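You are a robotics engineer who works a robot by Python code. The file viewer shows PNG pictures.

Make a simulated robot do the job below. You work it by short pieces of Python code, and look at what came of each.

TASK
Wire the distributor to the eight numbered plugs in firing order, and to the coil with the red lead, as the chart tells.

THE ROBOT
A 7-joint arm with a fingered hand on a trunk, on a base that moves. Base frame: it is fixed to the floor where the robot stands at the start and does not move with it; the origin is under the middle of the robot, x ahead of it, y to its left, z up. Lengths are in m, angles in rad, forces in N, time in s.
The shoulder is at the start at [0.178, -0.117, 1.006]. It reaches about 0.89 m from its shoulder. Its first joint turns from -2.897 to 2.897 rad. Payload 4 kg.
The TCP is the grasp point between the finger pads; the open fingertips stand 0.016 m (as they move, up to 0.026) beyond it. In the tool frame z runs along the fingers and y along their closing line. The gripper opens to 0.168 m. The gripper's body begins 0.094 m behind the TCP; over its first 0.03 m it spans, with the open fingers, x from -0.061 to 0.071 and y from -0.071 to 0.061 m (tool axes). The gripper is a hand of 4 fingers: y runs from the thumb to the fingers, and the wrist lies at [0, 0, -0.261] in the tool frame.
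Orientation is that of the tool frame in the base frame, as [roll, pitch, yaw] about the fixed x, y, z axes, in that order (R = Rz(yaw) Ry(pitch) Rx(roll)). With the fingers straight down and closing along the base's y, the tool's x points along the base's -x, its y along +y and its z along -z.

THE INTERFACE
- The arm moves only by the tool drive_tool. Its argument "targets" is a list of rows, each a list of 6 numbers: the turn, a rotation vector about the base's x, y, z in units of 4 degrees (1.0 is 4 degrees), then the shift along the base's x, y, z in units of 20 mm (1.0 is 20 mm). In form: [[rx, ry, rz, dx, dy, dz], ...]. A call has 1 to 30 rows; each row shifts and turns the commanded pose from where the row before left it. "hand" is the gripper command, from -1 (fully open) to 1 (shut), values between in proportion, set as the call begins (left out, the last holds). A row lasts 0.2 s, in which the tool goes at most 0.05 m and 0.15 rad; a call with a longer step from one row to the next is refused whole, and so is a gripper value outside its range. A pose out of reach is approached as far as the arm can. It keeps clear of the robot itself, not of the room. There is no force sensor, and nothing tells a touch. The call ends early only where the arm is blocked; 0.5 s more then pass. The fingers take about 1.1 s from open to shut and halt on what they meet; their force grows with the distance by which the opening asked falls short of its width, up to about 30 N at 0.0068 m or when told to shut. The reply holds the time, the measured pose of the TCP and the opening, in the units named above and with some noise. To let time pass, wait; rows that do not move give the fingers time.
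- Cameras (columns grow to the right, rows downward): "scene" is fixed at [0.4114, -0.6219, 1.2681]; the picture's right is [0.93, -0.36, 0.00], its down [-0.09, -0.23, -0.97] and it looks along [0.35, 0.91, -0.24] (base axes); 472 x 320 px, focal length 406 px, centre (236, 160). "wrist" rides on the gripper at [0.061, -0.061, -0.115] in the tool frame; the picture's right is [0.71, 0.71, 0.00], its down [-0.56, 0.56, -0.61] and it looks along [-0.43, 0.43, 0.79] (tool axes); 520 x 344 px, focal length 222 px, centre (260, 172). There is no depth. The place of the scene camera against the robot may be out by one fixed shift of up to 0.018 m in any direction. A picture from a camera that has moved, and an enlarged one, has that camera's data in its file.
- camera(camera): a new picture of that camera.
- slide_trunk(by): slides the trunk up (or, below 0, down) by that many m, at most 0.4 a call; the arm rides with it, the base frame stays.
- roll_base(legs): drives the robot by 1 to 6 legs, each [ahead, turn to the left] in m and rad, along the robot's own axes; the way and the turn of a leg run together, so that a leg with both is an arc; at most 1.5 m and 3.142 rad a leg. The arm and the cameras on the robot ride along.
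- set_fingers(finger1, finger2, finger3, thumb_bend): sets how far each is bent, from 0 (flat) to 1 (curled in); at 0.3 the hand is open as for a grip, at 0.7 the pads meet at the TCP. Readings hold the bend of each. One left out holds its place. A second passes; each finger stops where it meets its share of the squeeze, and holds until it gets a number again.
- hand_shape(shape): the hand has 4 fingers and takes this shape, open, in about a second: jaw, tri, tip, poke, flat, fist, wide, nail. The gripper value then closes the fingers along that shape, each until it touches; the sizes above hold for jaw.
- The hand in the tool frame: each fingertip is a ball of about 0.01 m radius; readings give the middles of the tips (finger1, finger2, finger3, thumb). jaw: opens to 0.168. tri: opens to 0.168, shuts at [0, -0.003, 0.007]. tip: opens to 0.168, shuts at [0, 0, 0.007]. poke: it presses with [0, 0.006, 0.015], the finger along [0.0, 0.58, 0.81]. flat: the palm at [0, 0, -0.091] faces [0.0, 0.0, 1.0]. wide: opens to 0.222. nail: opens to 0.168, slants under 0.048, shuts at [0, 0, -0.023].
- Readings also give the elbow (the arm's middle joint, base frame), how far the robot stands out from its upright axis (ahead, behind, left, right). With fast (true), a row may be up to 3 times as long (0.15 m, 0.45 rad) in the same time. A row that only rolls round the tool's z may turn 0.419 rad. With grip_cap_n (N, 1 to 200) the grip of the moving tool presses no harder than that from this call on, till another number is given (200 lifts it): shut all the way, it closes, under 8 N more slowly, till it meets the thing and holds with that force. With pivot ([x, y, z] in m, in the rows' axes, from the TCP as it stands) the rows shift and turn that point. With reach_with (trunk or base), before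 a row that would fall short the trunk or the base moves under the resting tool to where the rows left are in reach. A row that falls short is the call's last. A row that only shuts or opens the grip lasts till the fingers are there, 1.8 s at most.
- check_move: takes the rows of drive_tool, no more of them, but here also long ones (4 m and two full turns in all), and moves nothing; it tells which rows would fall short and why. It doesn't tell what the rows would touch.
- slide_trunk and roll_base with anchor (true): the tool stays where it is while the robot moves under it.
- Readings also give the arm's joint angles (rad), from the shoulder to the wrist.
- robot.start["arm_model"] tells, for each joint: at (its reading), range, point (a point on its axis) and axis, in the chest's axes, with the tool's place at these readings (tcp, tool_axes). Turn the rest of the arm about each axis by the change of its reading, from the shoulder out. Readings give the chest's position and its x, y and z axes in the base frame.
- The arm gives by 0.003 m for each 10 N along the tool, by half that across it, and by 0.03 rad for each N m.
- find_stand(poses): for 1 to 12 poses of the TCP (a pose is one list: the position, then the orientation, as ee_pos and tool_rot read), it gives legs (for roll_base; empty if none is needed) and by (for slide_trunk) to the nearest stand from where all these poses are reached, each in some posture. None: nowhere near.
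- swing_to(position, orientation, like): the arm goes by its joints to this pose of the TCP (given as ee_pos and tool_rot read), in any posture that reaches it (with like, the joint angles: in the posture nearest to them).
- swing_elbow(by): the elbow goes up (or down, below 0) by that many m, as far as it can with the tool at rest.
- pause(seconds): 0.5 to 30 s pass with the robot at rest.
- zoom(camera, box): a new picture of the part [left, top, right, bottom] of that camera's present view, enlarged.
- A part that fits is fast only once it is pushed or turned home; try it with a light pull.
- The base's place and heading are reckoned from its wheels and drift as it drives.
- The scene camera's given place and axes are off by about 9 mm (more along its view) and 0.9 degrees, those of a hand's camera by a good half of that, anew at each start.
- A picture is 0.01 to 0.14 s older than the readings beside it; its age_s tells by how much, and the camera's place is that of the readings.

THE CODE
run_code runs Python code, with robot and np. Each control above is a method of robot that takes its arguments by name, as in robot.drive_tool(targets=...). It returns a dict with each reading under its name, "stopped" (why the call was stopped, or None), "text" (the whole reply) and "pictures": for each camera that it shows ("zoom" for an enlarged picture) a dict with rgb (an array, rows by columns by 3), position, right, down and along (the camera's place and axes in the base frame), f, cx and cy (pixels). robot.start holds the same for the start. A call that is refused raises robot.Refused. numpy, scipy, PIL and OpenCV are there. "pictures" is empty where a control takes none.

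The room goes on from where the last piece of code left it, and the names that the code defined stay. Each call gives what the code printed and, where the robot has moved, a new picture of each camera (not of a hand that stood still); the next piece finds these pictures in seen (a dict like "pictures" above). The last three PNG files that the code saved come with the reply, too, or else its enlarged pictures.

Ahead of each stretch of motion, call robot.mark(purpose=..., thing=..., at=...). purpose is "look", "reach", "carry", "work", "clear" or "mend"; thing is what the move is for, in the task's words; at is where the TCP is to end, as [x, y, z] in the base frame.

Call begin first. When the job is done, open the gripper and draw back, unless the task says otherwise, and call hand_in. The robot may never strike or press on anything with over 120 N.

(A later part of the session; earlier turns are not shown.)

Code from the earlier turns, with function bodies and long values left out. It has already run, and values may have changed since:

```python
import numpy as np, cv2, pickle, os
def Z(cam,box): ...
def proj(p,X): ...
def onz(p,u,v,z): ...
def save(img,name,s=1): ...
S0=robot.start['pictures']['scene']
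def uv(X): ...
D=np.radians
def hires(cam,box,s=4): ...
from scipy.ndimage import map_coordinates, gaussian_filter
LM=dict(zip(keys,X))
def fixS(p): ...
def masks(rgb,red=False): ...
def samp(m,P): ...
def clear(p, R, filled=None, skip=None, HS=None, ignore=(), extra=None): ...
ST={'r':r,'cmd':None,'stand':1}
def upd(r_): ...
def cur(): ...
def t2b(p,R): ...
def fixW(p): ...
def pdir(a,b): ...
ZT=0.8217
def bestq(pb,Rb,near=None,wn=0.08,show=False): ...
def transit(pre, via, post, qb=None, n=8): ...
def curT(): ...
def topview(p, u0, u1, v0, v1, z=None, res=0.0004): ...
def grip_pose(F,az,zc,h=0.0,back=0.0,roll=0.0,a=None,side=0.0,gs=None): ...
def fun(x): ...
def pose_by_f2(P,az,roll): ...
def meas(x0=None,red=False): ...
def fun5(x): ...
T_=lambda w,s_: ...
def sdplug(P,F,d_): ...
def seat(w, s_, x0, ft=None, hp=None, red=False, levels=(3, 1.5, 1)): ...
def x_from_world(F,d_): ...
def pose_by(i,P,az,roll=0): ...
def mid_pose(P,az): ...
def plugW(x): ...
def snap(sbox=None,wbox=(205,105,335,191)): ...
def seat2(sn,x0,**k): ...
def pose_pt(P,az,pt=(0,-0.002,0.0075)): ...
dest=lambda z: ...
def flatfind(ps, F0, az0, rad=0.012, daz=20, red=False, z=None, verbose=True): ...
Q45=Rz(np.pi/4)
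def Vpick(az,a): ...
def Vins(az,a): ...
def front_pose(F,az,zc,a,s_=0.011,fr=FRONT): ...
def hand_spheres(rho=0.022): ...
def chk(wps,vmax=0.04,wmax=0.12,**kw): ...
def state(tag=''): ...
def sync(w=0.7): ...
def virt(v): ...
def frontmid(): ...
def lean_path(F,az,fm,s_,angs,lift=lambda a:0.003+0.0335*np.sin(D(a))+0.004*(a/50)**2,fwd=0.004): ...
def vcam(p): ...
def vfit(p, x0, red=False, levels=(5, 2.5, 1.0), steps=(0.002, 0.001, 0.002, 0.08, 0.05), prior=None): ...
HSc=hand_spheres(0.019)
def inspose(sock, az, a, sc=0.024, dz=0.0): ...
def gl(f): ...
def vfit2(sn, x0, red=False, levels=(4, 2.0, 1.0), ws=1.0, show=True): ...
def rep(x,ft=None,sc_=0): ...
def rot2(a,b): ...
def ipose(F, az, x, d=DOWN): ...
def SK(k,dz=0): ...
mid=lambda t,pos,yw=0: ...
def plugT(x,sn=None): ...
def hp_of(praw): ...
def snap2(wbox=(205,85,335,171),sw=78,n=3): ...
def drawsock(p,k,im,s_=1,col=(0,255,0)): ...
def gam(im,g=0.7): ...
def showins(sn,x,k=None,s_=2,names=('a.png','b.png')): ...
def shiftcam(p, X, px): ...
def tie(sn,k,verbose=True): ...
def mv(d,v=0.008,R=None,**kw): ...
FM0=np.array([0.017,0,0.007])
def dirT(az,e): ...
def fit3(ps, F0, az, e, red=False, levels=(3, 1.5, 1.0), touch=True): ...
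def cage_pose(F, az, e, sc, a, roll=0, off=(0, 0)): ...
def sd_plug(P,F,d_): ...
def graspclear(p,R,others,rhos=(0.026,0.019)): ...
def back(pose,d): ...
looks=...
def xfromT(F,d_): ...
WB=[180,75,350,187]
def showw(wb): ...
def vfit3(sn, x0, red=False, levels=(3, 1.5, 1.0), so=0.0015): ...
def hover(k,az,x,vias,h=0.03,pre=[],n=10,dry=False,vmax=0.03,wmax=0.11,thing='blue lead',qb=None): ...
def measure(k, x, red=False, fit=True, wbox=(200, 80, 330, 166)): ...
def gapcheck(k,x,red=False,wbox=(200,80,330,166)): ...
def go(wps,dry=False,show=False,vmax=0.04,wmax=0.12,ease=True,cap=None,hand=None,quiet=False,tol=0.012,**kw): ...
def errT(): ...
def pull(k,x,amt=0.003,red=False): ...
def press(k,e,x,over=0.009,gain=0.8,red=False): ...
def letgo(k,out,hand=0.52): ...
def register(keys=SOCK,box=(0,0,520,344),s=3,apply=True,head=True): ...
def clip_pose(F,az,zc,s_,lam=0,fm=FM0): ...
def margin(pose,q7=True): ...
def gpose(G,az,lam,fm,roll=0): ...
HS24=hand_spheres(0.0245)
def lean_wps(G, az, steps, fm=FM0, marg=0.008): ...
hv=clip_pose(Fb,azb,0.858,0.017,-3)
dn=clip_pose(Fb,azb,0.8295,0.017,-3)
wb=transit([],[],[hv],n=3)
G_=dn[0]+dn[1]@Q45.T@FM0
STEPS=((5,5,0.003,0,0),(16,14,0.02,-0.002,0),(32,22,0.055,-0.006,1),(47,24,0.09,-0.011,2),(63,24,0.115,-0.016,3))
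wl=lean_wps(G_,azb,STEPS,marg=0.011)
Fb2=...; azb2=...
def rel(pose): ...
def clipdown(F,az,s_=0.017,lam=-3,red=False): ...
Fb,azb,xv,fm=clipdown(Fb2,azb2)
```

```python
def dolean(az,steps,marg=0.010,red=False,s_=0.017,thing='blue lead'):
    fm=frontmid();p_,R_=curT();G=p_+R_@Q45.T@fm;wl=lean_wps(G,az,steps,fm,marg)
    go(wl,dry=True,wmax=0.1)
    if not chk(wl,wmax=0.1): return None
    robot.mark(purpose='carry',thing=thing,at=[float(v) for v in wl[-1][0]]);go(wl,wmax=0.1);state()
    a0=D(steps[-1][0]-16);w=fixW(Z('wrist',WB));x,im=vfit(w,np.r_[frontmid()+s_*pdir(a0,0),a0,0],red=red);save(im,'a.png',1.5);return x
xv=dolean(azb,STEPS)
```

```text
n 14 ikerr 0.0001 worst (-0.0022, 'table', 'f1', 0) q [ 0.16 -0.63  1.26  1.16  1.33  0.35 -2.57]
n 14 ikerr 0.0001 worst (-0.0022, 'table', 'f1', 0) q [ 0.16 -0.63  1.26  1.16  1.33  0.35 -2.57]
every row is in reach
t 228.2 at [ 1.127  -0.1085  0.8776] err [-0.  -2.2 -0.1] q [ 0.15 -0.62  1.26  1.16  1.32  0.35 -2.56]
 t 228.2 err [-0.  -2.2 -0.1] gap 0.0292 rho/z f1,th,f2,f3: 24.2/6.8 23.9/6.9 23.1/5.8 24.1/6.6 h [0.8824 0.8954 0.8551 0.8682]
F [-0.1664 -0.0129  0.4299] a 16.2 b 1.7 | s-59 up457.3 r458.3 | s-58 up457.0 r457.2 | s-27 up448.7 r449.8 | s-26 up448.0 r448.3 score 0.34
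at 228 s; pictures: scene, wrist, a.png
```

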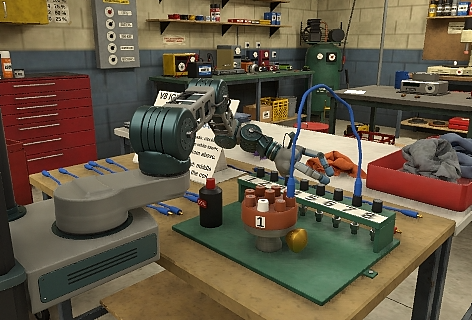

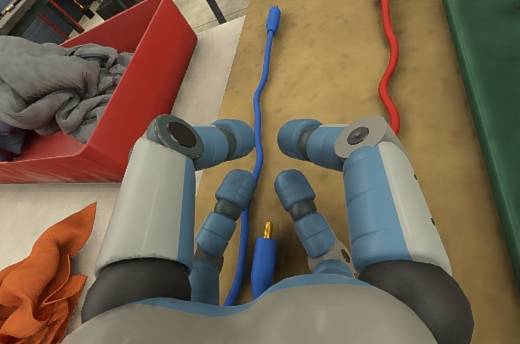

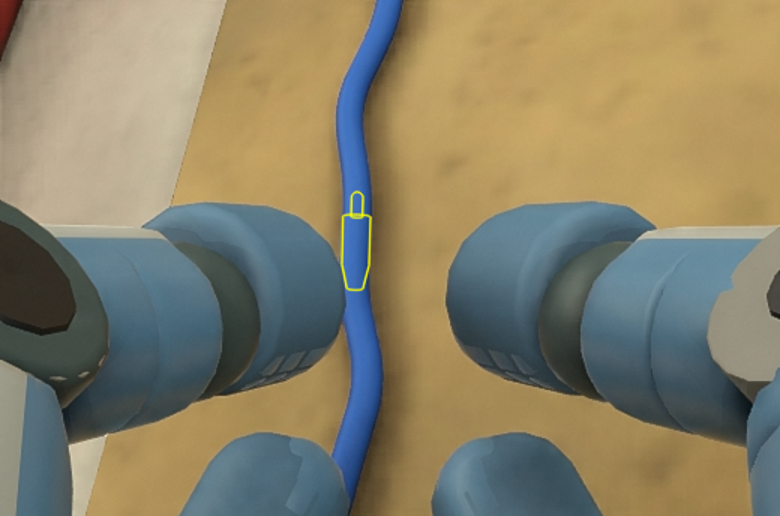

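```python
pw=fixW(Z('wrist',[200,205,330,291]));F0=uv(onz(pw,*( (np.array([266,240])-[200,205])*4),ZT+0.008));print(F0)
Fb,azb,im,_=flatfind([pw],F0,D(-90),rad=0.008);save(im,'b.png',1.5)
hv=clip_pose(Fb,azb,0.858,0.015,-3);p_,R_=curT()
wb=transit([],[],[hv],n=4);go(wb,dry=True)
if chk(wb):
    robot.mark(purpose='mend',thing='blue lead that slid out of the fingers',at=[float(v) for v in wb[-1][0]])
    go(wb,hand=0.705,cap=14,wmax=0.14);state()
```

```text
[ 1.1423 -0.0702  0.8297]
plug at 1.1415 -0.0709 az -89.7 score 0.44
n 12 ikerr 0.0002 worst (0.0114, 'table', 'f2', 0) q [ 0.39 -0.37  1.09  0.77 -0.18  1.28 -2.2 ]
n 12 ikerr 0.0002 worst (0.0114, 'table', 'f2', 0) q [ 0.39 -0.37  1.09  0.77 -0.18  1.28 -2.2 ]
every row is in reach
t 231.0 at [ 1.1426 -0.0388  0.8654] err [ 1.2  0.5 -0.5] q [ 0.36 -0.34  1.08  0.77 -0.17  1.29 -2.21]
 t 231.0 err [ 1.2  0.5 -0.5] gap 0.0256 rho/z f1,th,f2,f3: 22.1/6.9 21.5/6.3 21.9/7.0 22.0/6.9 h [0.8578 0.8584 0.8592 0.8592]
at 231 s; pictures: scene, wrist, b.png
```

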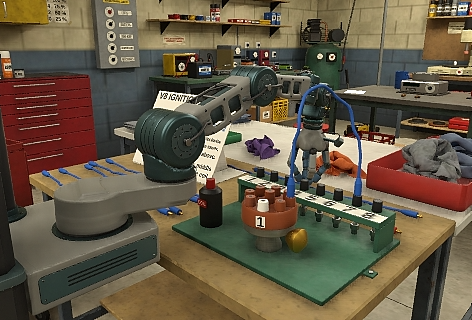

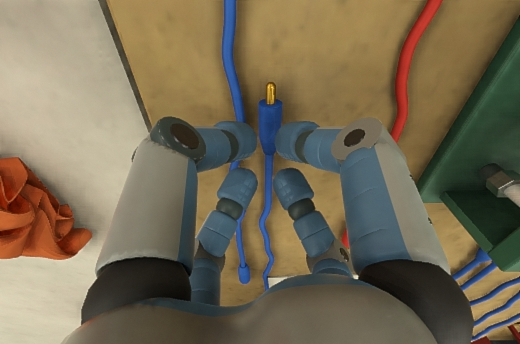

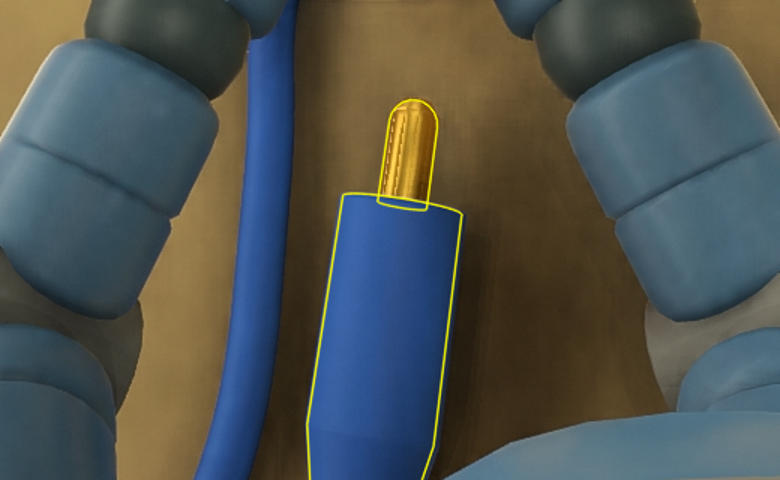

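```python
pw,ps=looks(Fb-0.012*dirT(azb,0));Fb,azb,im,sc_=flatfind([pw],Fb,azb,rad=0.004,daz=6);fm=frontmid()
off=cur()[0]-ST['cmd'][0];off[2]=0
P_=[t2b(*clip_pose(Fb+[du,0,0],azb+D(yw),z,0.014,-3,fm)) for du,z,yw in ((0,0.8385,0),(-0.012,0.8365,-3),(-0.012,0.827,-3))]
go([(P_[0][0]-off,P_[0][1],0.01),(P_[1][0]-off,P_[1][1],0.005),(P_[2][0]-off,P_[2][1],0.004)]);state()
Fb=Fb+[-0.012,0,0];azb-=D(3)
w=fixW(Z('wrist',WB));xv,im2=vfit(w,xfromT(Fb,dirT(azb,0)),levels=(2.5,1.0));save(np.hstack([im,im2[:320]]),'a.png',1.5)
```

```text
plug at 1.1401 -0.0686 az -89.5 score 0.39
t 233.0 at [ 1.1307 -0.0401  0.8374] err [2.6 0.2 3. ] q [ 0.47 -0.48  1.08  0.89 -0.11  1.16 -2.19]
 t 233.0 err [2.6 0.2 3. ] gap 0.0251 rho/z f1,th,f2,f3: 22.1/6.9 21.3/6.8 21.9/7.0 22.0/6.9 h [0.8297 0.83   0.831  0.8313]
F [ 0.0314 -0.0003  0.0045] a -4.7 b 0.8 | s16 up-1.1 r16.3 | s17 up-1.0 r14.6 | s47 up1.4 r16.3 | s47 up1.4 r14.8 score 0.35
at 233 s; pictures: scene, wrist, a.png
```

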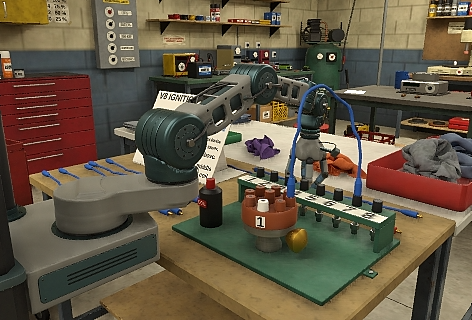

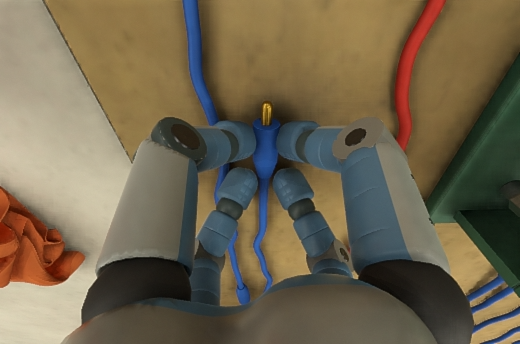

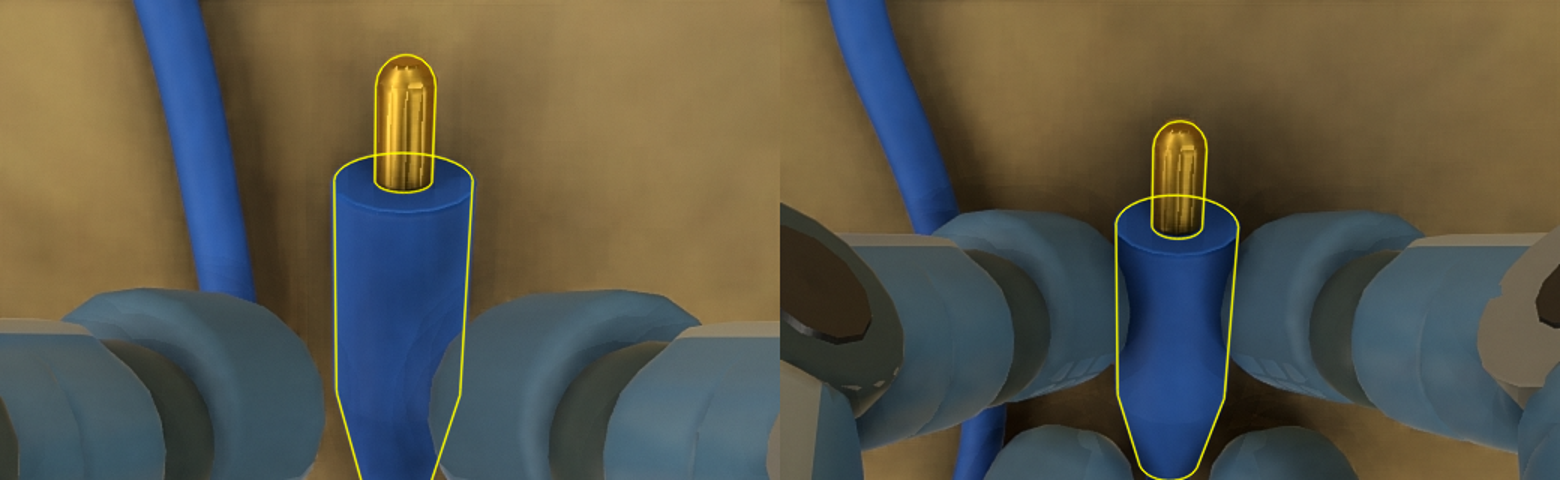

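```python
STEPS=((5,5,0.0,0,0),(16,14,0.003,-0.001,1),(32,22,0.018,-0.002,3),(47,24,0.042,-0.003,5),(63,24,0.062,-0.004,6))
xv=dolean(azb,STEPS,s_=0.015)
```

```text
n 14 ikerr 0.0001 worst (-0.0049, 'table', 'f1', 0) q [ 0.22 -0.72  1.28  1.11  1.35  0.38 -2.59]
n 14 ikerr 0.0001 worst (-0.0049, 'table', 'f1', 0) q [ 0.22 -0.72  1.28  1.11  1.35  0.38 -2.59]
every row is in reach
t 236.3 at [ 1.1236 -0.1025  0.8776] err [ 0.9  1.3 -0.1] q [ 0.2  -0.7   1.28  1.11  1.35  0.38 -2.58]
 t 236.3 err [ 0.9  1.3 -0.1] gap 0.0248 rho/z f1,th,f2,f3: 22.1/6.9 21.3/6.8 21.9/7.0 22.0/6.9 h [0.8816 0.8933 0.8558 0.8684]
F [0.0267 0.0002 0.0174] a 25.8 b 2.5 | s14 up4.6 r16.7 | s16 up4.5 r15.4 | s42 up-9.1 r19.1 | s43 up-8.8 r16.7 score 0.30
at 236 s; pictures: scene, wrist, a.png
```

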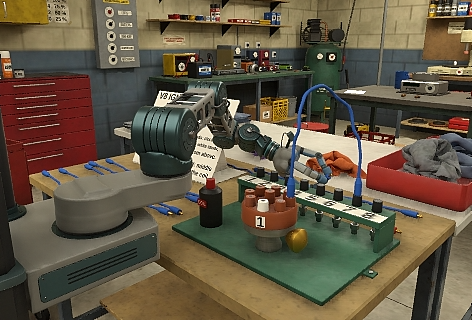

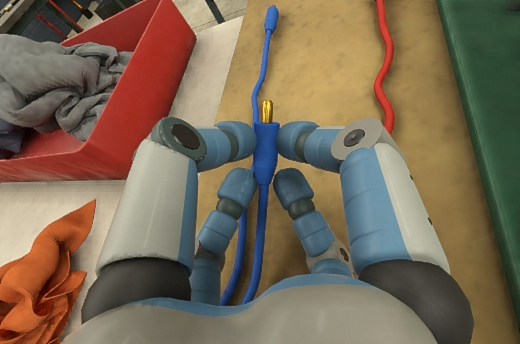

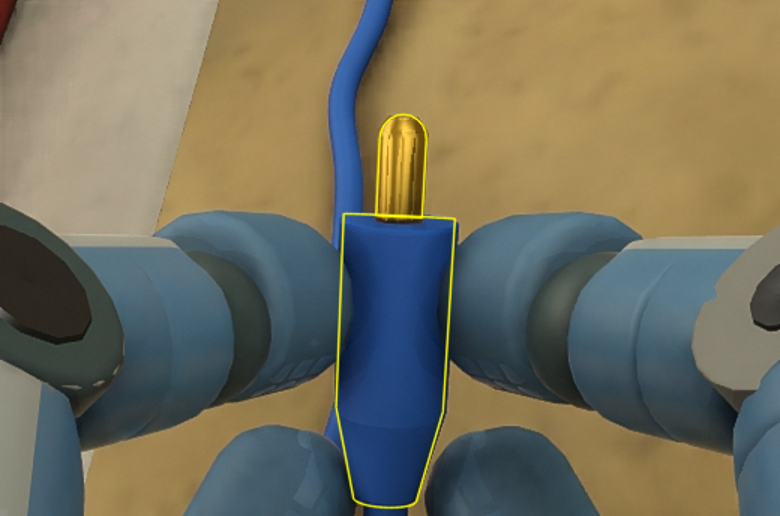

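```python
robot.mark(purpose='carry',thing='blue lead plug (cradle it with the rear fingers)',at=[float(v) for v in cur()[0]])
upd(robot.set_fingers(finger2=0.685,finger3=0.685));state()
w=fixW(Z('wrist',WB));xv,im0=vfit(w,xv);save(im0,'a.png',1.5)
```

```text
t 237.4 err [ 1.   0.9 -0.3] gap 0.0168 rho/z f1,th,f2,f3: 22.1/6.9 21.3/6.8 17.4/7.6 17.4/8.3 h [0.8813 0.8931 0.8594 0.8691]
F [0.0274 0.0002 0.0153] a 25.1 b 2.0 | s14 up2.6 r16.2 | s15 up2.5 r15.0 | s39 up-9.8 r16.8 | s39 up-10.3 r15.4 score 0.35
at 238 s; pictures: scene, wrist, a.png
```

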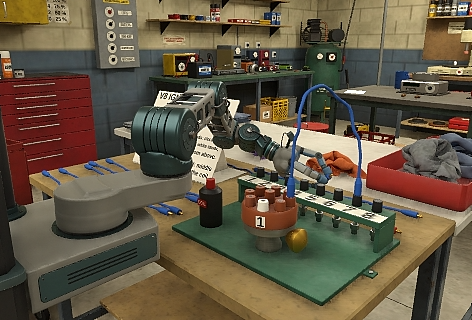

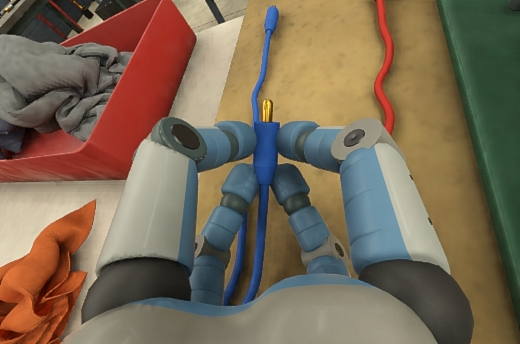

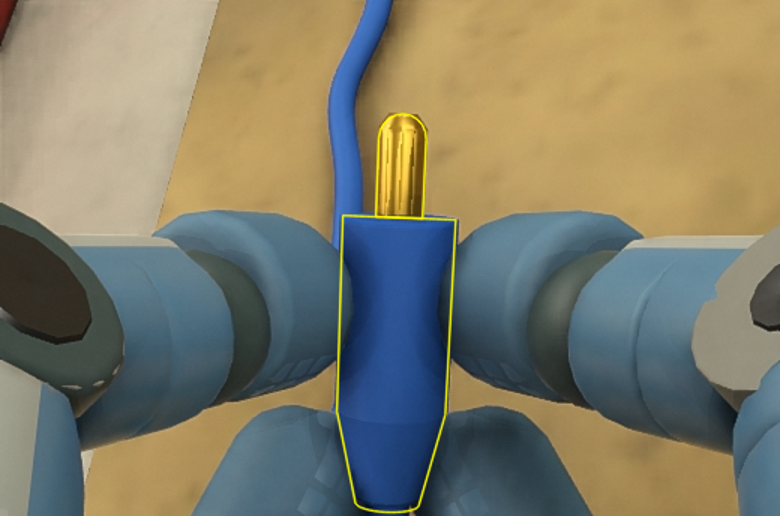

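```python
upd(robot.set_fingers(finger1=0.615,thumb_bend=0.615));state()
x0=xv.copy();x0[3]=D(42);x0[:3]=np.array([-0.009,0,0.007])+0.037*pdir(x0[3],0)+0.012*np.array([np.sin(x0[3]),0,-np.cos(x0[3])])
w=fixW(Z('wrist',WB));xv,im0=vfit(w,x0);save(im0,'a.png',1.5)
```

```text
t 238.8 err [ 1.   0.9 -0.3] gap 0.025 rho/z f1,th,f2,f3: 28.6/6.6 29.7/6.9 13.0/7.5 12.7/6.8 h [0.8834 0.9002 0.8631 0.871 ]
F [0.0302 0.0041 0.0201] a 40.2 b 6.8 | s14 up3.8 r18.5 | s19 up4.0 r23.7 | s37 up-15.8 r18.5 | s40 up-14.9 r17.3 score 0.37
at 239 s; pictures: scene, wrist, a.png
```

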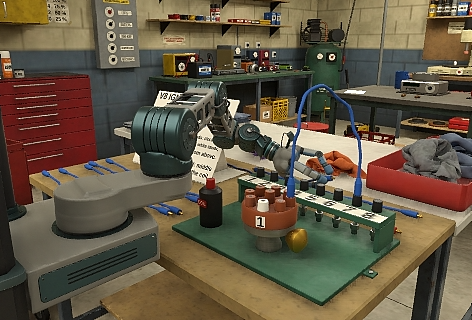

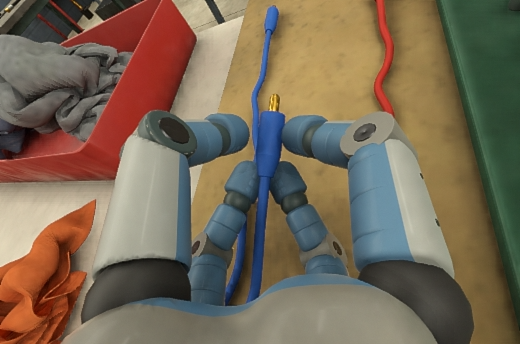

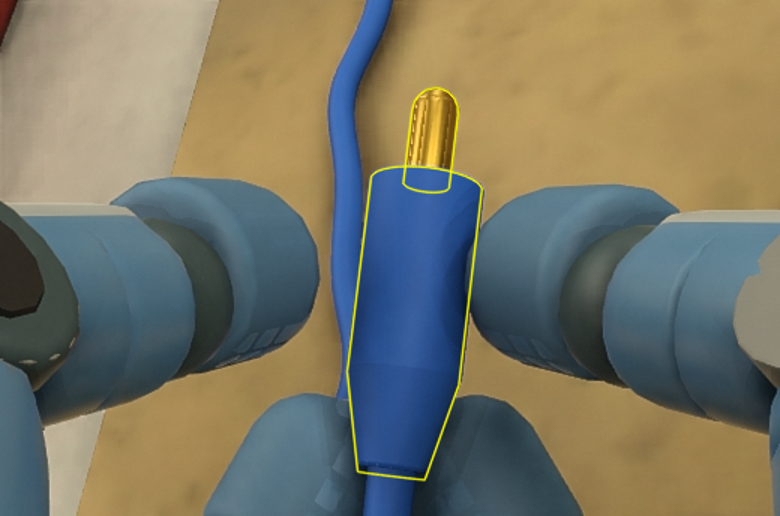

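```python
upd(robot.drive_tool(targets=[[0,0,0,0,0,0]],hand=1,grip_cap_n=7));state()
x0=np.array([0.02,0.001,0.026,D(50),0.02]);w=fixW(Z('wrist',WB));xv,im0=vfit(w,x0,prior=lambda x:0.004*(((x[0]-0.003)*np.sin(x[3])-(x[2]-0.007)*np.cos(x[3]))/0.002)**2);save(im0,'a.png',1.5)
```

```text
t 240.0 err [ 1.   0.9 -0.3] gap 0.0148 rho/z f1,th,f2,f3: 20.7/6.5 19.9/5.6 9.3/7.6 10.4/6.5 h [0.8806 0.8922 0.8664 0.8715]
F [0.0281 0.0016 0.0242] a 45.2 b 3.8 | s21 up2.6 r15.1 | s24 up2.8 r14.9 | s36 up-12.8 r14.8 | s38 up-12.8 r14.3 score 0.25
at 240 s; pictures: scene, wrist, a.png
```

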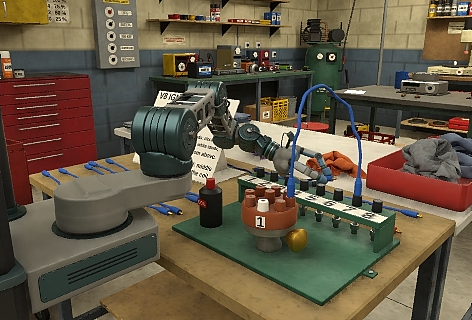

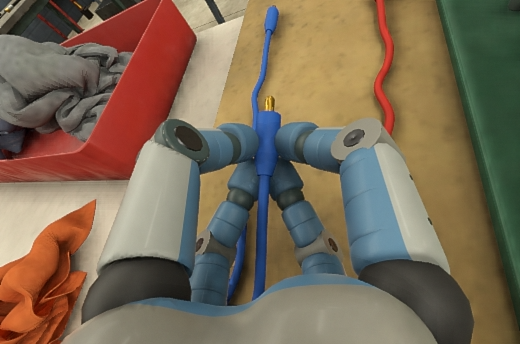

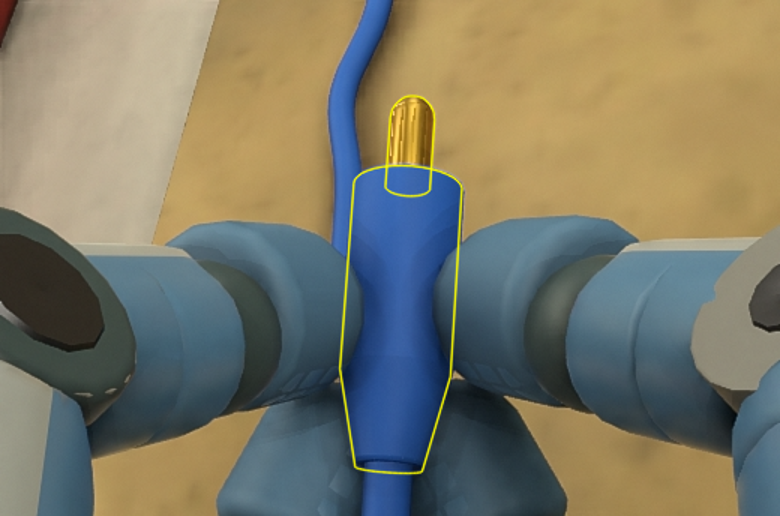

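```python
upd(robot.drive_tool(targets=[[0,0,0,0,0,0]]*3,grip_cap_n=14));state()
w=fixW(Z('wrist',WB));xv,im0=vfit(w,xv);save(im0,'a.png',1.5)
sn=snap2(n=1);save(gam(sn['s']['rgb']),'b.png',1.5)
```

```text
t 240.8 err [ 1.   0.8 -0.3] gap 0.0158 rho/z f1,th,f2,f3: 20.7/6.5 19.0/5.7 8.4/6.9 10.4/6.5 h [0.8806 0.8915 0.8673 0.8715]
F [0.0279 0.0014 0.0227] a 47.6 b 3.2 | s20 up0.8 r14.9 | s23 up0.7 r13.6 | s34 up-14.5 r15.8 | s36 up-15.2 r16.6 score 0.27
at 241 s; pictures: scene, wrist, a.png, b.png
```

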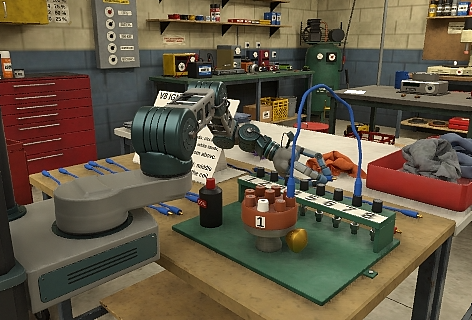

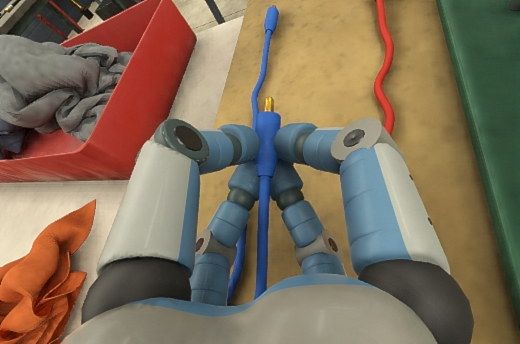

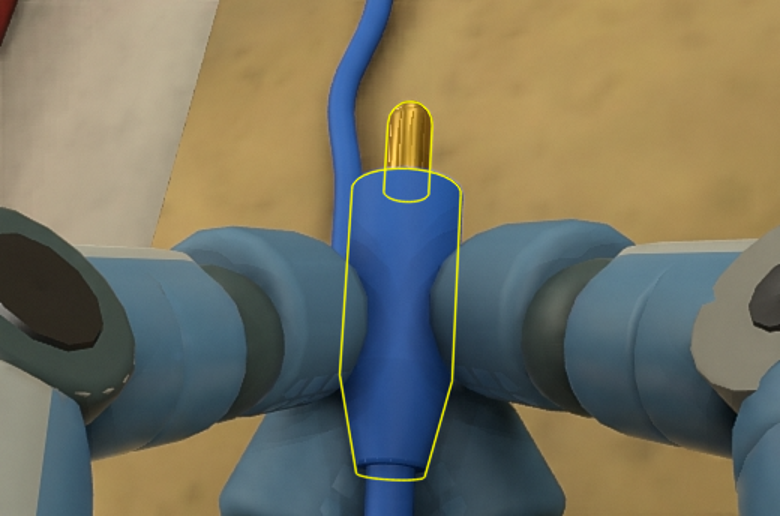

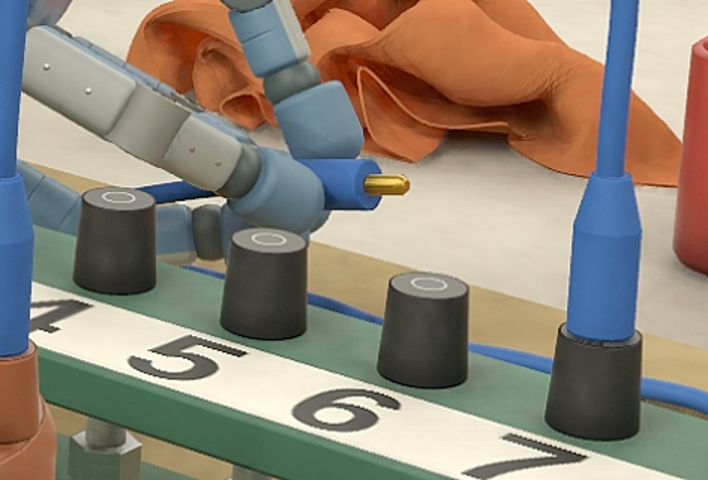

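```python
x0=xv.copy();x0[3]=D(52);x0[:3]+=0.004*np.array([-0.5,0,0.86])
xv,im=vfit3(sn,x0);save(im,'a.png',1.5)
def socketview(keys,s_=2.0,half=18):
    ims=[]
    for k in keys:
        u,v=proj(fixS(S0),LM[k]+[0,0,0.012]);p=fixS(Z('scene',[u-39,v-26,u+39,v+27]));im=gam(cv2.resize(p['rgb'],None,fx=s_,fy=s_,interpolation=cv2.INTER_CUBIC))
        t=np.linspace(0,2*np.pi,60);E=proj(p,LM[k]+0.0085*np.c_[np.cos(t),np.sin(t),0*t])*s_;c_=E.mean(0)
        for s in (-1,1): cv2.line(im,(int(c_[0]+s*55),int(E[:,1].max())),(int(c_[0]+s*85),int(E[:,1].max())),(0,255,0),1)
        im=im[int(c_[1])-260:int(c_[1])+100,int(c_[0])-110:int(c_[0])+110].copy();cv2.putText(im,k,(4,20),0,0.7,(255,255,0),2);ims.append(im)
    return np.hstack(ims)
save(socketview(['T6','P7']),'b.png',1.5)
```

```text
F [0.0273 0.0016 0.0237] a 50.2 b 3.6 | s21 up1.0 r14.8 | s24 up0.8 r13.7 | s34 up-14.8 r16.2 | s36 up-15.7 r17.0 score 0.24
shift [2.2 0.6]
at 241 s; pictures: a.png, b.png
```

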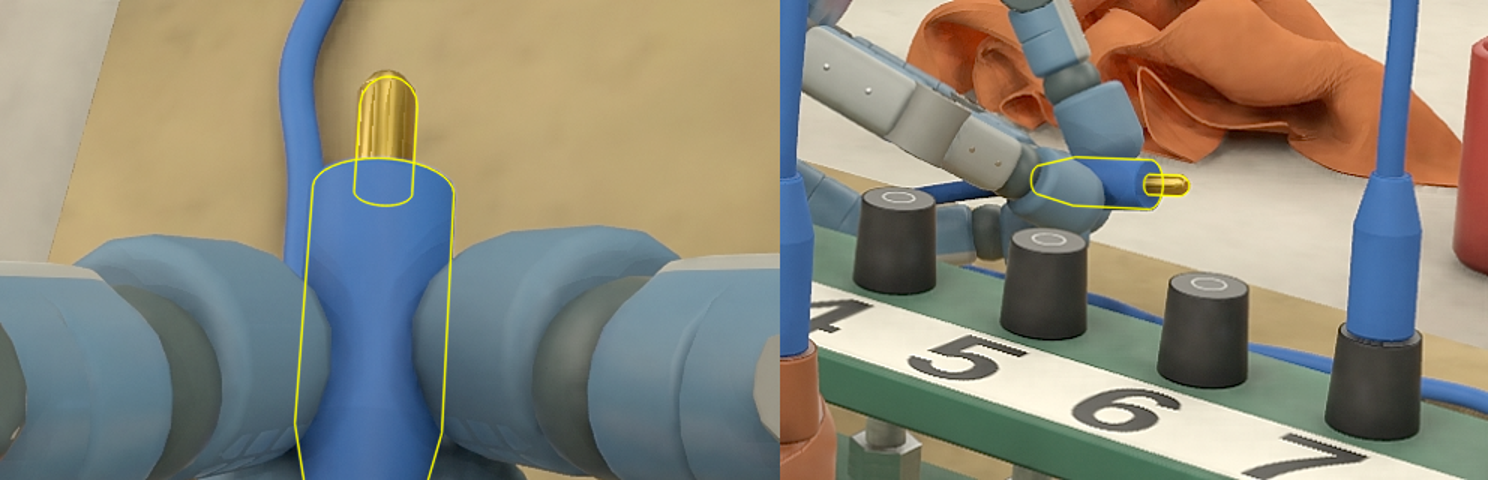

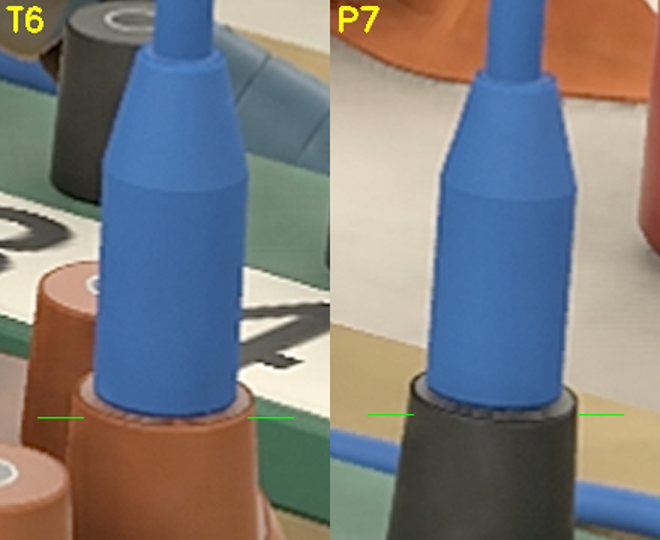

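```python
def seatgap(k,red=False,verbose=True):
    u,v=proj(fixS(S0),LM[k]+[0,0,0.018]);ps_=[Z('scene',[u-39,v-26,u+39,v+27]) for i in range(2)];p=fixS(ps_[0]);p['rgb']=np.mean([q['rgb'] for q in ps_],0).astype(np.uint8)
    b,g=masks(p['rgb'],red);b=gaussian_filter(b,0.8);t=np.linspace(-0.6,0.6,9);tow=p['position']-LM[k];a0=np.arctan2(tow[1],tow[0]);zz_=np.arange(-0.003,0.012,0.0001)
    E=LM[k]+0.0083*np.c_[np.cos(a0+t),np.sin(a0+t),0*t];prof=np.array([samp(b,proj(p,E+[0,0,z])).mean() for z in zz_]);i=np.argmax(prof>0.5*prof[-30:].mean())
    if verbose: print(k,'gap mm %.1f'%(zz_[i]*1000),'level %.2f'%prof[-30:].mean())
    return zz_[i]
for k in ('T6','P7'): seatgap(k)
```

```text
T6 gap mm -0.0 level 1.00
P7 gap mm 0.4 level 1.00
at 241 s; pictures: 693_zoom.png, 694_zoom.png, 695_zoom.png
```

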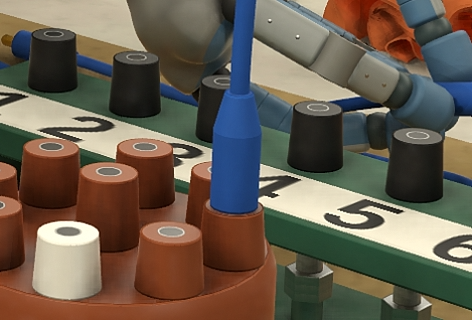

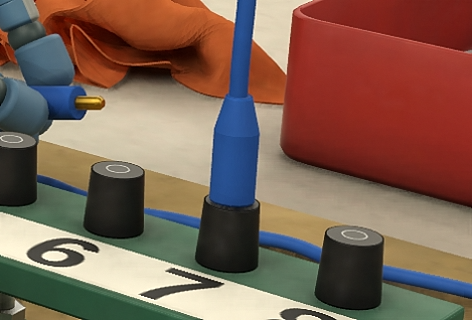

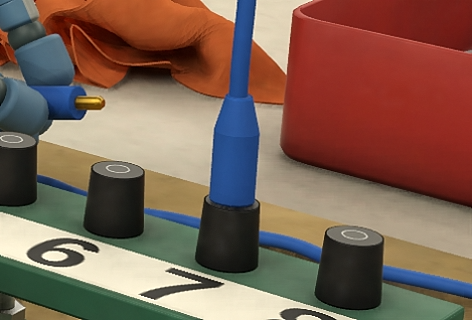

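```python
upd(robot.set_fingers(finger1=0.62,thumb_bend=0.62,finger2=0.671,finger3=0.671));state()
w=fixW(Z('wrist',WB));im0=w['rgb']
upd(robot.set_fingers(finger1=0.68,thumb_bend=0.672));state()
sn=snap2(n=1);x0=np.array([0.022,0.001,0.028,D(52),0.02]);xv,im=vfit3(sn,x0);save(im,'a.png',1.5);save(im0,'b.png',1.5)
```

```text
t 241.9 err [ 1.   0.8 -0.3] gap 0.0204 rho/z f1,th,f2,f3: 24.4/5.9 24.0/6.2 15.8/7.4 15.9/6.8 h [0.8824 0.8959 0.8608 0.8699]
 t 243.3 err [ 1.   0.8 -0.3] gap 0.0112 rho/z f1,th,f2,f3: 21.8/8.7 15.6/6.5 17.1/7.5 15.9/6.8 h [0.8803 0.8883 0.8597 0.8699]
F [0.0205 0.0023 0.0273] a 50.9 b 1.4 | s17 up7.6 r15.7 | s22 up5.7 r14.1 | s36 up-12.8 r16.7 | s36 up-11.7 r17.3 score 0.20
shift [1.5 0.3]
at 243 s; pictures: scene, wrist, a.png, b.png
```

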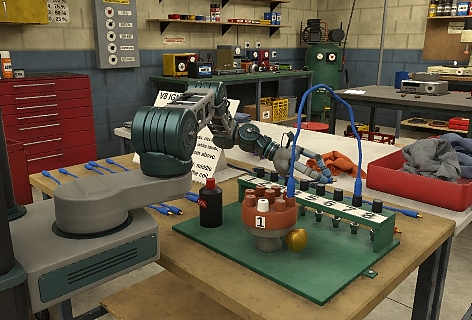

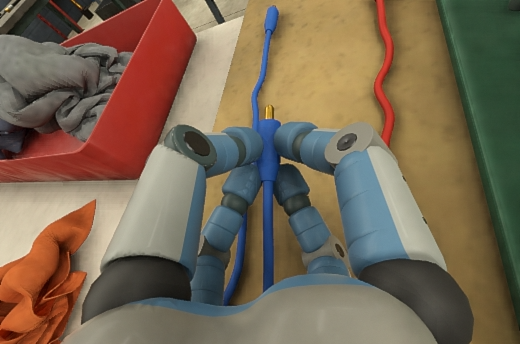

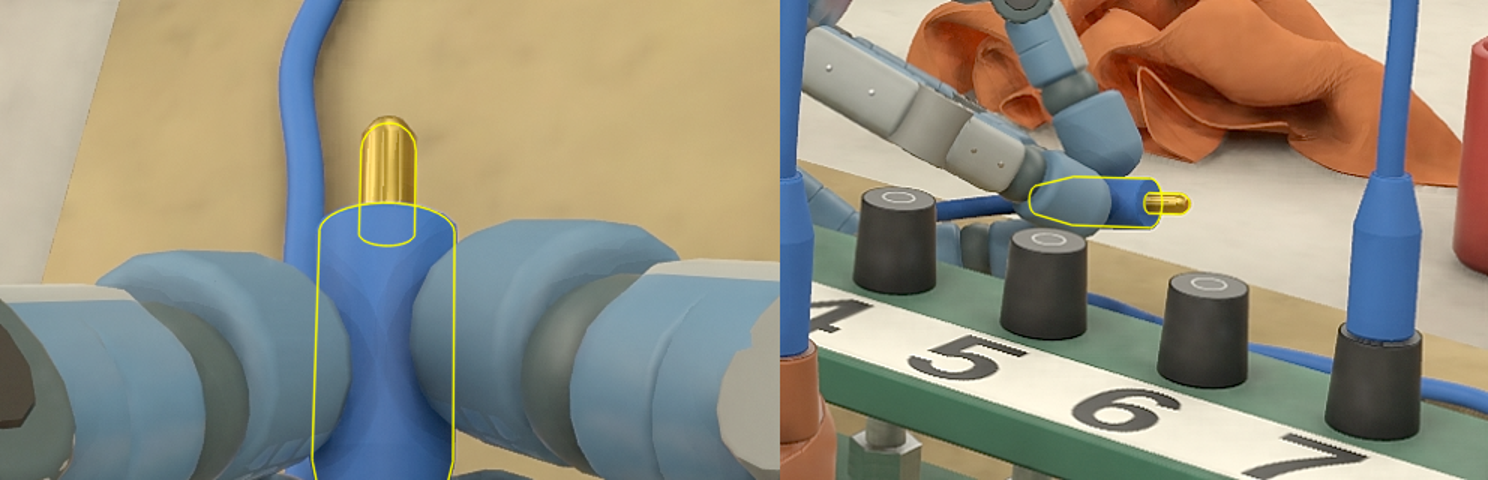

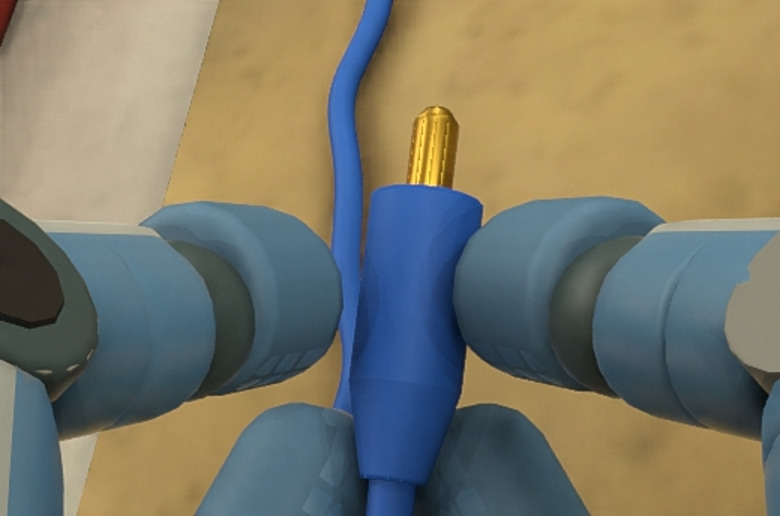

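```python
xg=np.array([0.017,0.002,0.029,D(58),0])
for az in (15,0,-15,-30,-45): print(az,clear(*ipose(SK('P5'),az,xg),HS=HSc,ignore=('P5',)),np.round(bestq(*t2b(*ipose(SK('P5',0.03),az,xg))),2))
p_,R_=curT()
hover('P5',-18,xg,[[1.11,-0.2,1.0],[1.085,-0.255,1.075],[1.01,-0.235,1.07]],pre=[(p_+[0,-0.02,0.035],R_,0.02)],n=12,dry=True)
```

```text
15 (0.0064, 'plugT6', 'cam') [ 1.2  -0.79  0.11  2.05 -0.38  0.49 -1.18]
0 (0.0193, 'plugT6', 'cam') [ 1.4  -1.21  0.14  1.99 -0.11  0.45 -0.89]
-15 (0.0203, 'P4', 'f1') [ 1.4  -1.37  0.15  1.99  0.14  0.46 -0.64]
-30 (0.018, 'P4', 'f1') [ 1.2  -1.3   0.09  2.07  0.36  0.49 -0.41]
-45 (0.0171, 'P4', 'f1') [ 1.   -1.19  0.09  2.09  0.55  0.56 -0.2 ]
0 [ 0.22 -0.72  1.28  1.13  1.35  0.38 -2.57] 0.0001 (0.0114, 'table', 'f2')
4 [ 0.37 -0.83  1.07  1.26  1.3   0.39 -2.5 ] 0.0 (0.0649, 'table', 'f2')
8 [ 0.61 -0.99  0.83  1.36  1.13  0.45 -2.19] 0.0 (0.0889, 'P4', 'f1')
12 [ 0.84 -1.13  0.61  1.45  0.95  0.48 -1.87] 0.0 (0.104, 'P5', 'f1')
16 [ 1.04 -1.21  0.43  1.49  0.75  0.5  -1.53] 0.0 (0.1221, 'plugP7', 'f1')
20 [ 1.29 -1.4   0.21  1.73  0.48  0.55 -1.06] 0.0 (0.0844, 'plugP7', 'th')
24 [ 1.45 -1.46  0.15  1.91  0.2   0.54 -0.61] 0.0 (0.0617, 'P5', 'f1')
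26 [ 1.46 -1.46  0.18  1.94  0.19  0.47 -0.59] 0.0001 (0.0401, 'P5', 'f1')
n 26 ikerr 0.0001 worst (0.0114, 'table', 'f2', 0) q [ 1.46 -1.46  0.18  1.94  0.19  0.47 -0.59]
n 26 ikerr 0.0001 worst (0.0114, 'table', 'f2', 0) q [ 1.46 -1.46  0.18  1.94  0.19  0.47 -0.59]
every row is in reach
[ 1.123 -0.124  0.913] z [ 0.33 -0.86 -0.4 ] Xaz -119
[ 1.122 -0.145  0.935] z [ 0.33 -0.82 -0.47] Xaz -126
[ 1.119 -0.166  0.958] z [ 0.35 -0.77 -0.54] Xaz -132
[ 1.115 -0.186  0.982] z [ 0.38 -0.71 -0.59] Xaz -136
[ 1.108 -0.204  1.006] z [ 0.41 -0.66 -0.63] Xaz -141
[ 1.099 -0.225  1.036] z [ 0.46 -0.6  -0.66] Xaz -145
[ 1.09  -0.244  1.064] z [ 0.51 -0.54 -0.67] Xaz -151
[ 1.084 -0.256  1.075] z [ 0.55 -0.49 -0.68] Xaz -156
[ 1.06  -0.252  1.074] z [ 0.56 -0.43 -0.71] Xaz -163
[ 1.023 -0.24   1.071] z [ 0.56 -0.35 -0.75] Xaz -170
[ 0.996 -0.23   1.065] z [ 0.56 -0.29 -0.78] Xaz -179
[ 0.972 -0.222  1.047] z [ 0.54 -0.22 -0.81] Xaz 172
[ 0.952 -0.213  1.02 ] z [ 0.5  -0.16 -0.85] Xaz 162
[ 0.952 -0.213  0.995] z [ 0.5  -0.16 -0.85] Xaz 162
at 243 s; pictures: scene, wrist
```

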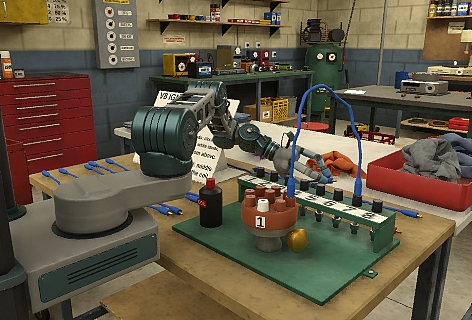

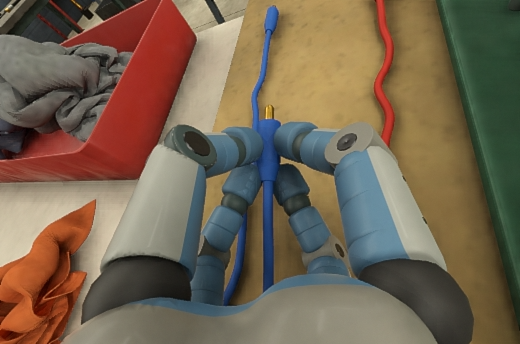

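```python
wb=transit([(p_+[0,-0.02,0.035],R_,0.02)],[[1.11,-0.2,1.0],[1.085,-0.255,1.075],[1.01,-0.235,1.07]],[ipose(SK('P5',0.055),-18,xg)],n=12)
robot.mark(purpose='carry',thing='blue lead to plug 5',at=[float(v) for v in wb[-1][0]])
go(wb[:8],vmax=0.03,wmax=0.11,hand=1,cap=14);state()
sn=snap2(n=1);xv,im=vfit3(sn,xg);save(im,'a.png',1.5);save(hires('scene',[180,60,472,250],4)['rgb'],'b.png',1)
```

```text
t 247.3 at [ 1.0846 -0.2537  1.0736] err [ 0.2  1.9 -1.4] q [ 0.86 -0.96  0.31  1.64  0.68  0.48 -1.46]
 t 247.3 err [ 0.2  1.9 -1.4] gap 0.0122 rho/z f1,th,f2,f3: 19.1/7.8 15.0/6.8 16.1/5.8 13.3/5.9 h [1.0548 1.0712 1.0669 1.079 ]
F [0.0189 0.001  0.0267] a 57.0 b -0.9 | s19 up6.2 r13.3 | s21 up4.0 r12.5 | s34 up-13.8 r17.1 | s33 up-12.3 r16.5 score 0.24
shift [ 0.8 -0.5]
at 248 s; pictures: scene, wrist, a.png, b.png
```

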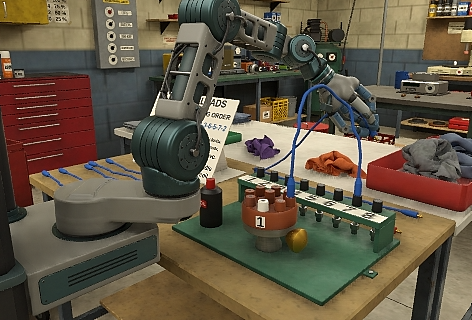

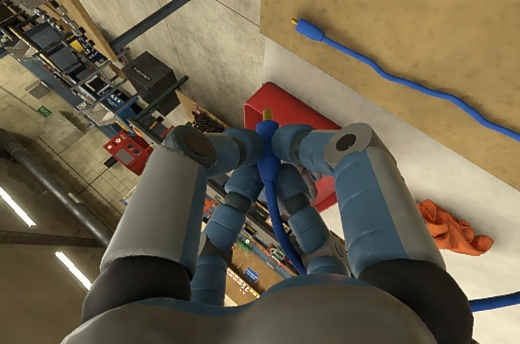

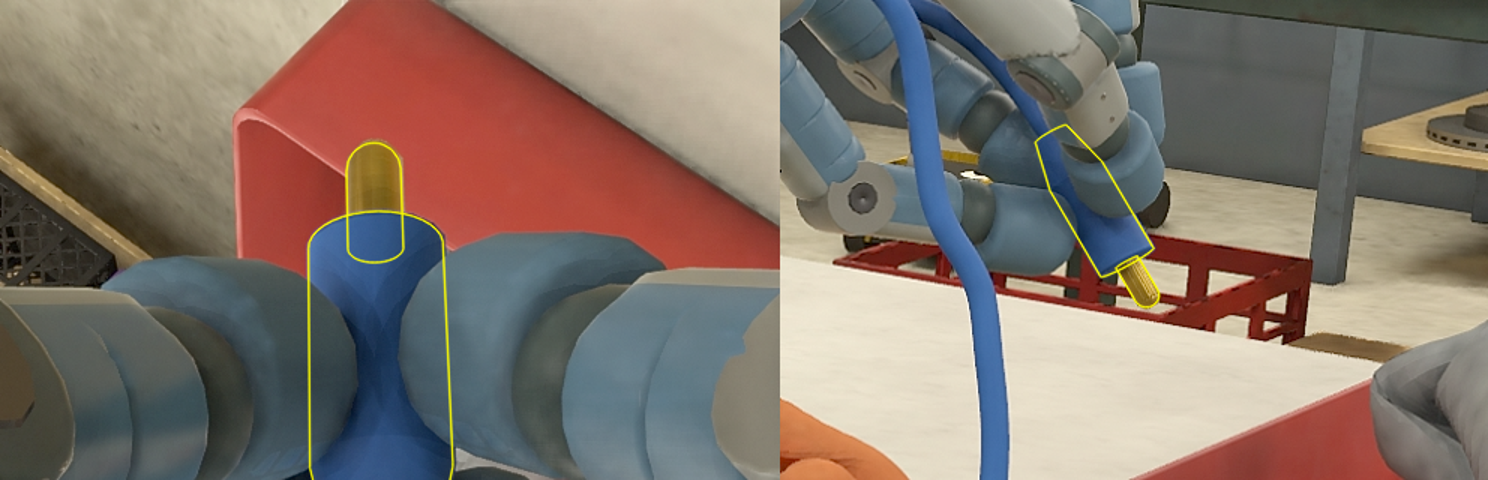

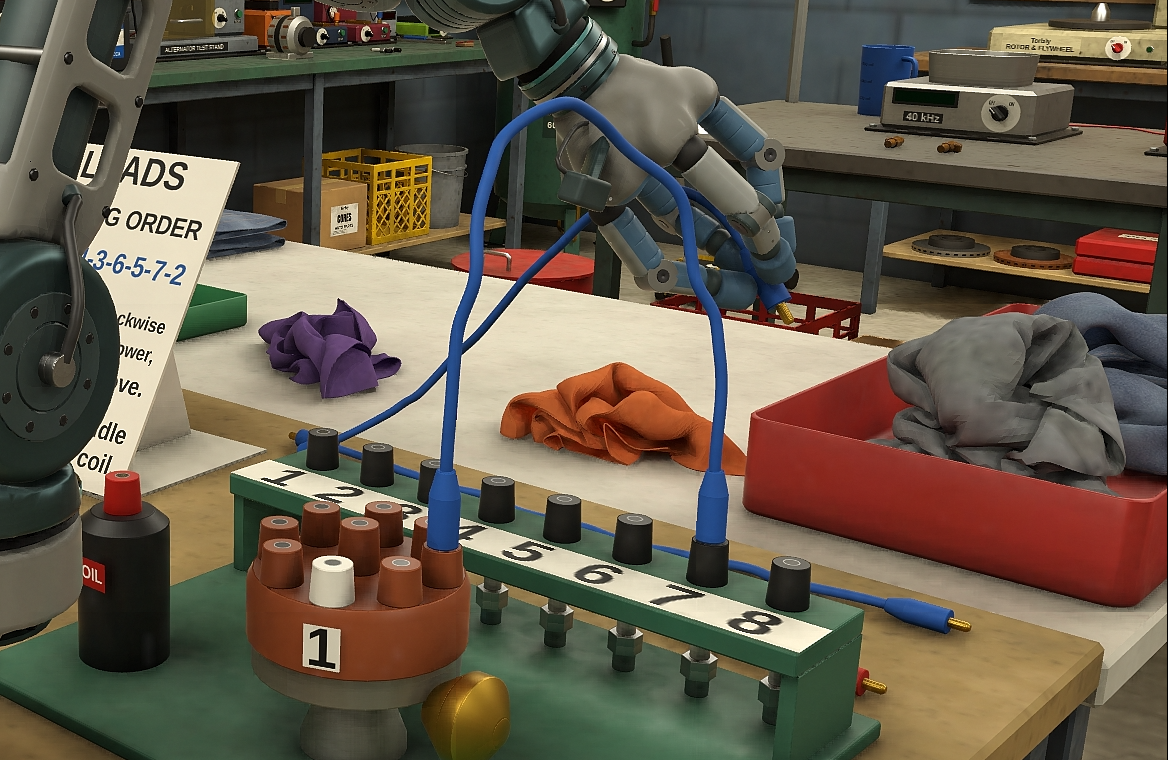

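```python
if hover('P5',-18,xv,[[1.02,-0.245,1.085],[0.965,-0.222,1.07]],n=6,thing='blue lead to plug 5'):
    state();xv,e,dd=measure('P5',xv)
```

```text
n 10 ikerr 0.0001 worst (0.039, 'P5', 'th', 10) q [ 1.18 -1.13  0.02  2.14  0.15  0.42 -0.61]
n 10 ikerr 0.0001 worst (0.039, 'P5', 'th', 10) q [ 1.18 -1.13  0.02  2.14  0.15  0.42 -0.61]
every row is in reach
t 250.0 at [ 0.9556 -0.2135  0.9933] err [ 1.4  0.  -1. ] q [ 1.14 -1.08  0.02  2.16  0.13  0.4  -0.61]
 t 250.0 err [ 1.4  0.  -1. ] gap 0.0128 rho/z f1,th,f2,f3: 19.1/7.8 15.1/6.2 16.1/5.8 12.4/5.9 h [0.9795 0.9823 0.9947 0.9927]
w ring [260.3  39.3] sc 0.93 k 1.03 shift [ 1.3 -0.1  1.5]
s ring [200.3 246.9] sc 0.49 k 1.03 shift [0.  0.  0.1]
F [0.0179 0.0005 0.0275] a 57.2 b -3.9 | s20 up7.3 r13.4 | s21 up5.2 r14.0 | s35 up-12.6 r15.4 | s32 up-10.4 r15.7 score 0.21
ball-socket [ 5.8 -1.6 17.7] depth shift 2.7 d [-0.017 -0.042 -0.999]
at 250 s; pictures: scene, wrist, a.png
```

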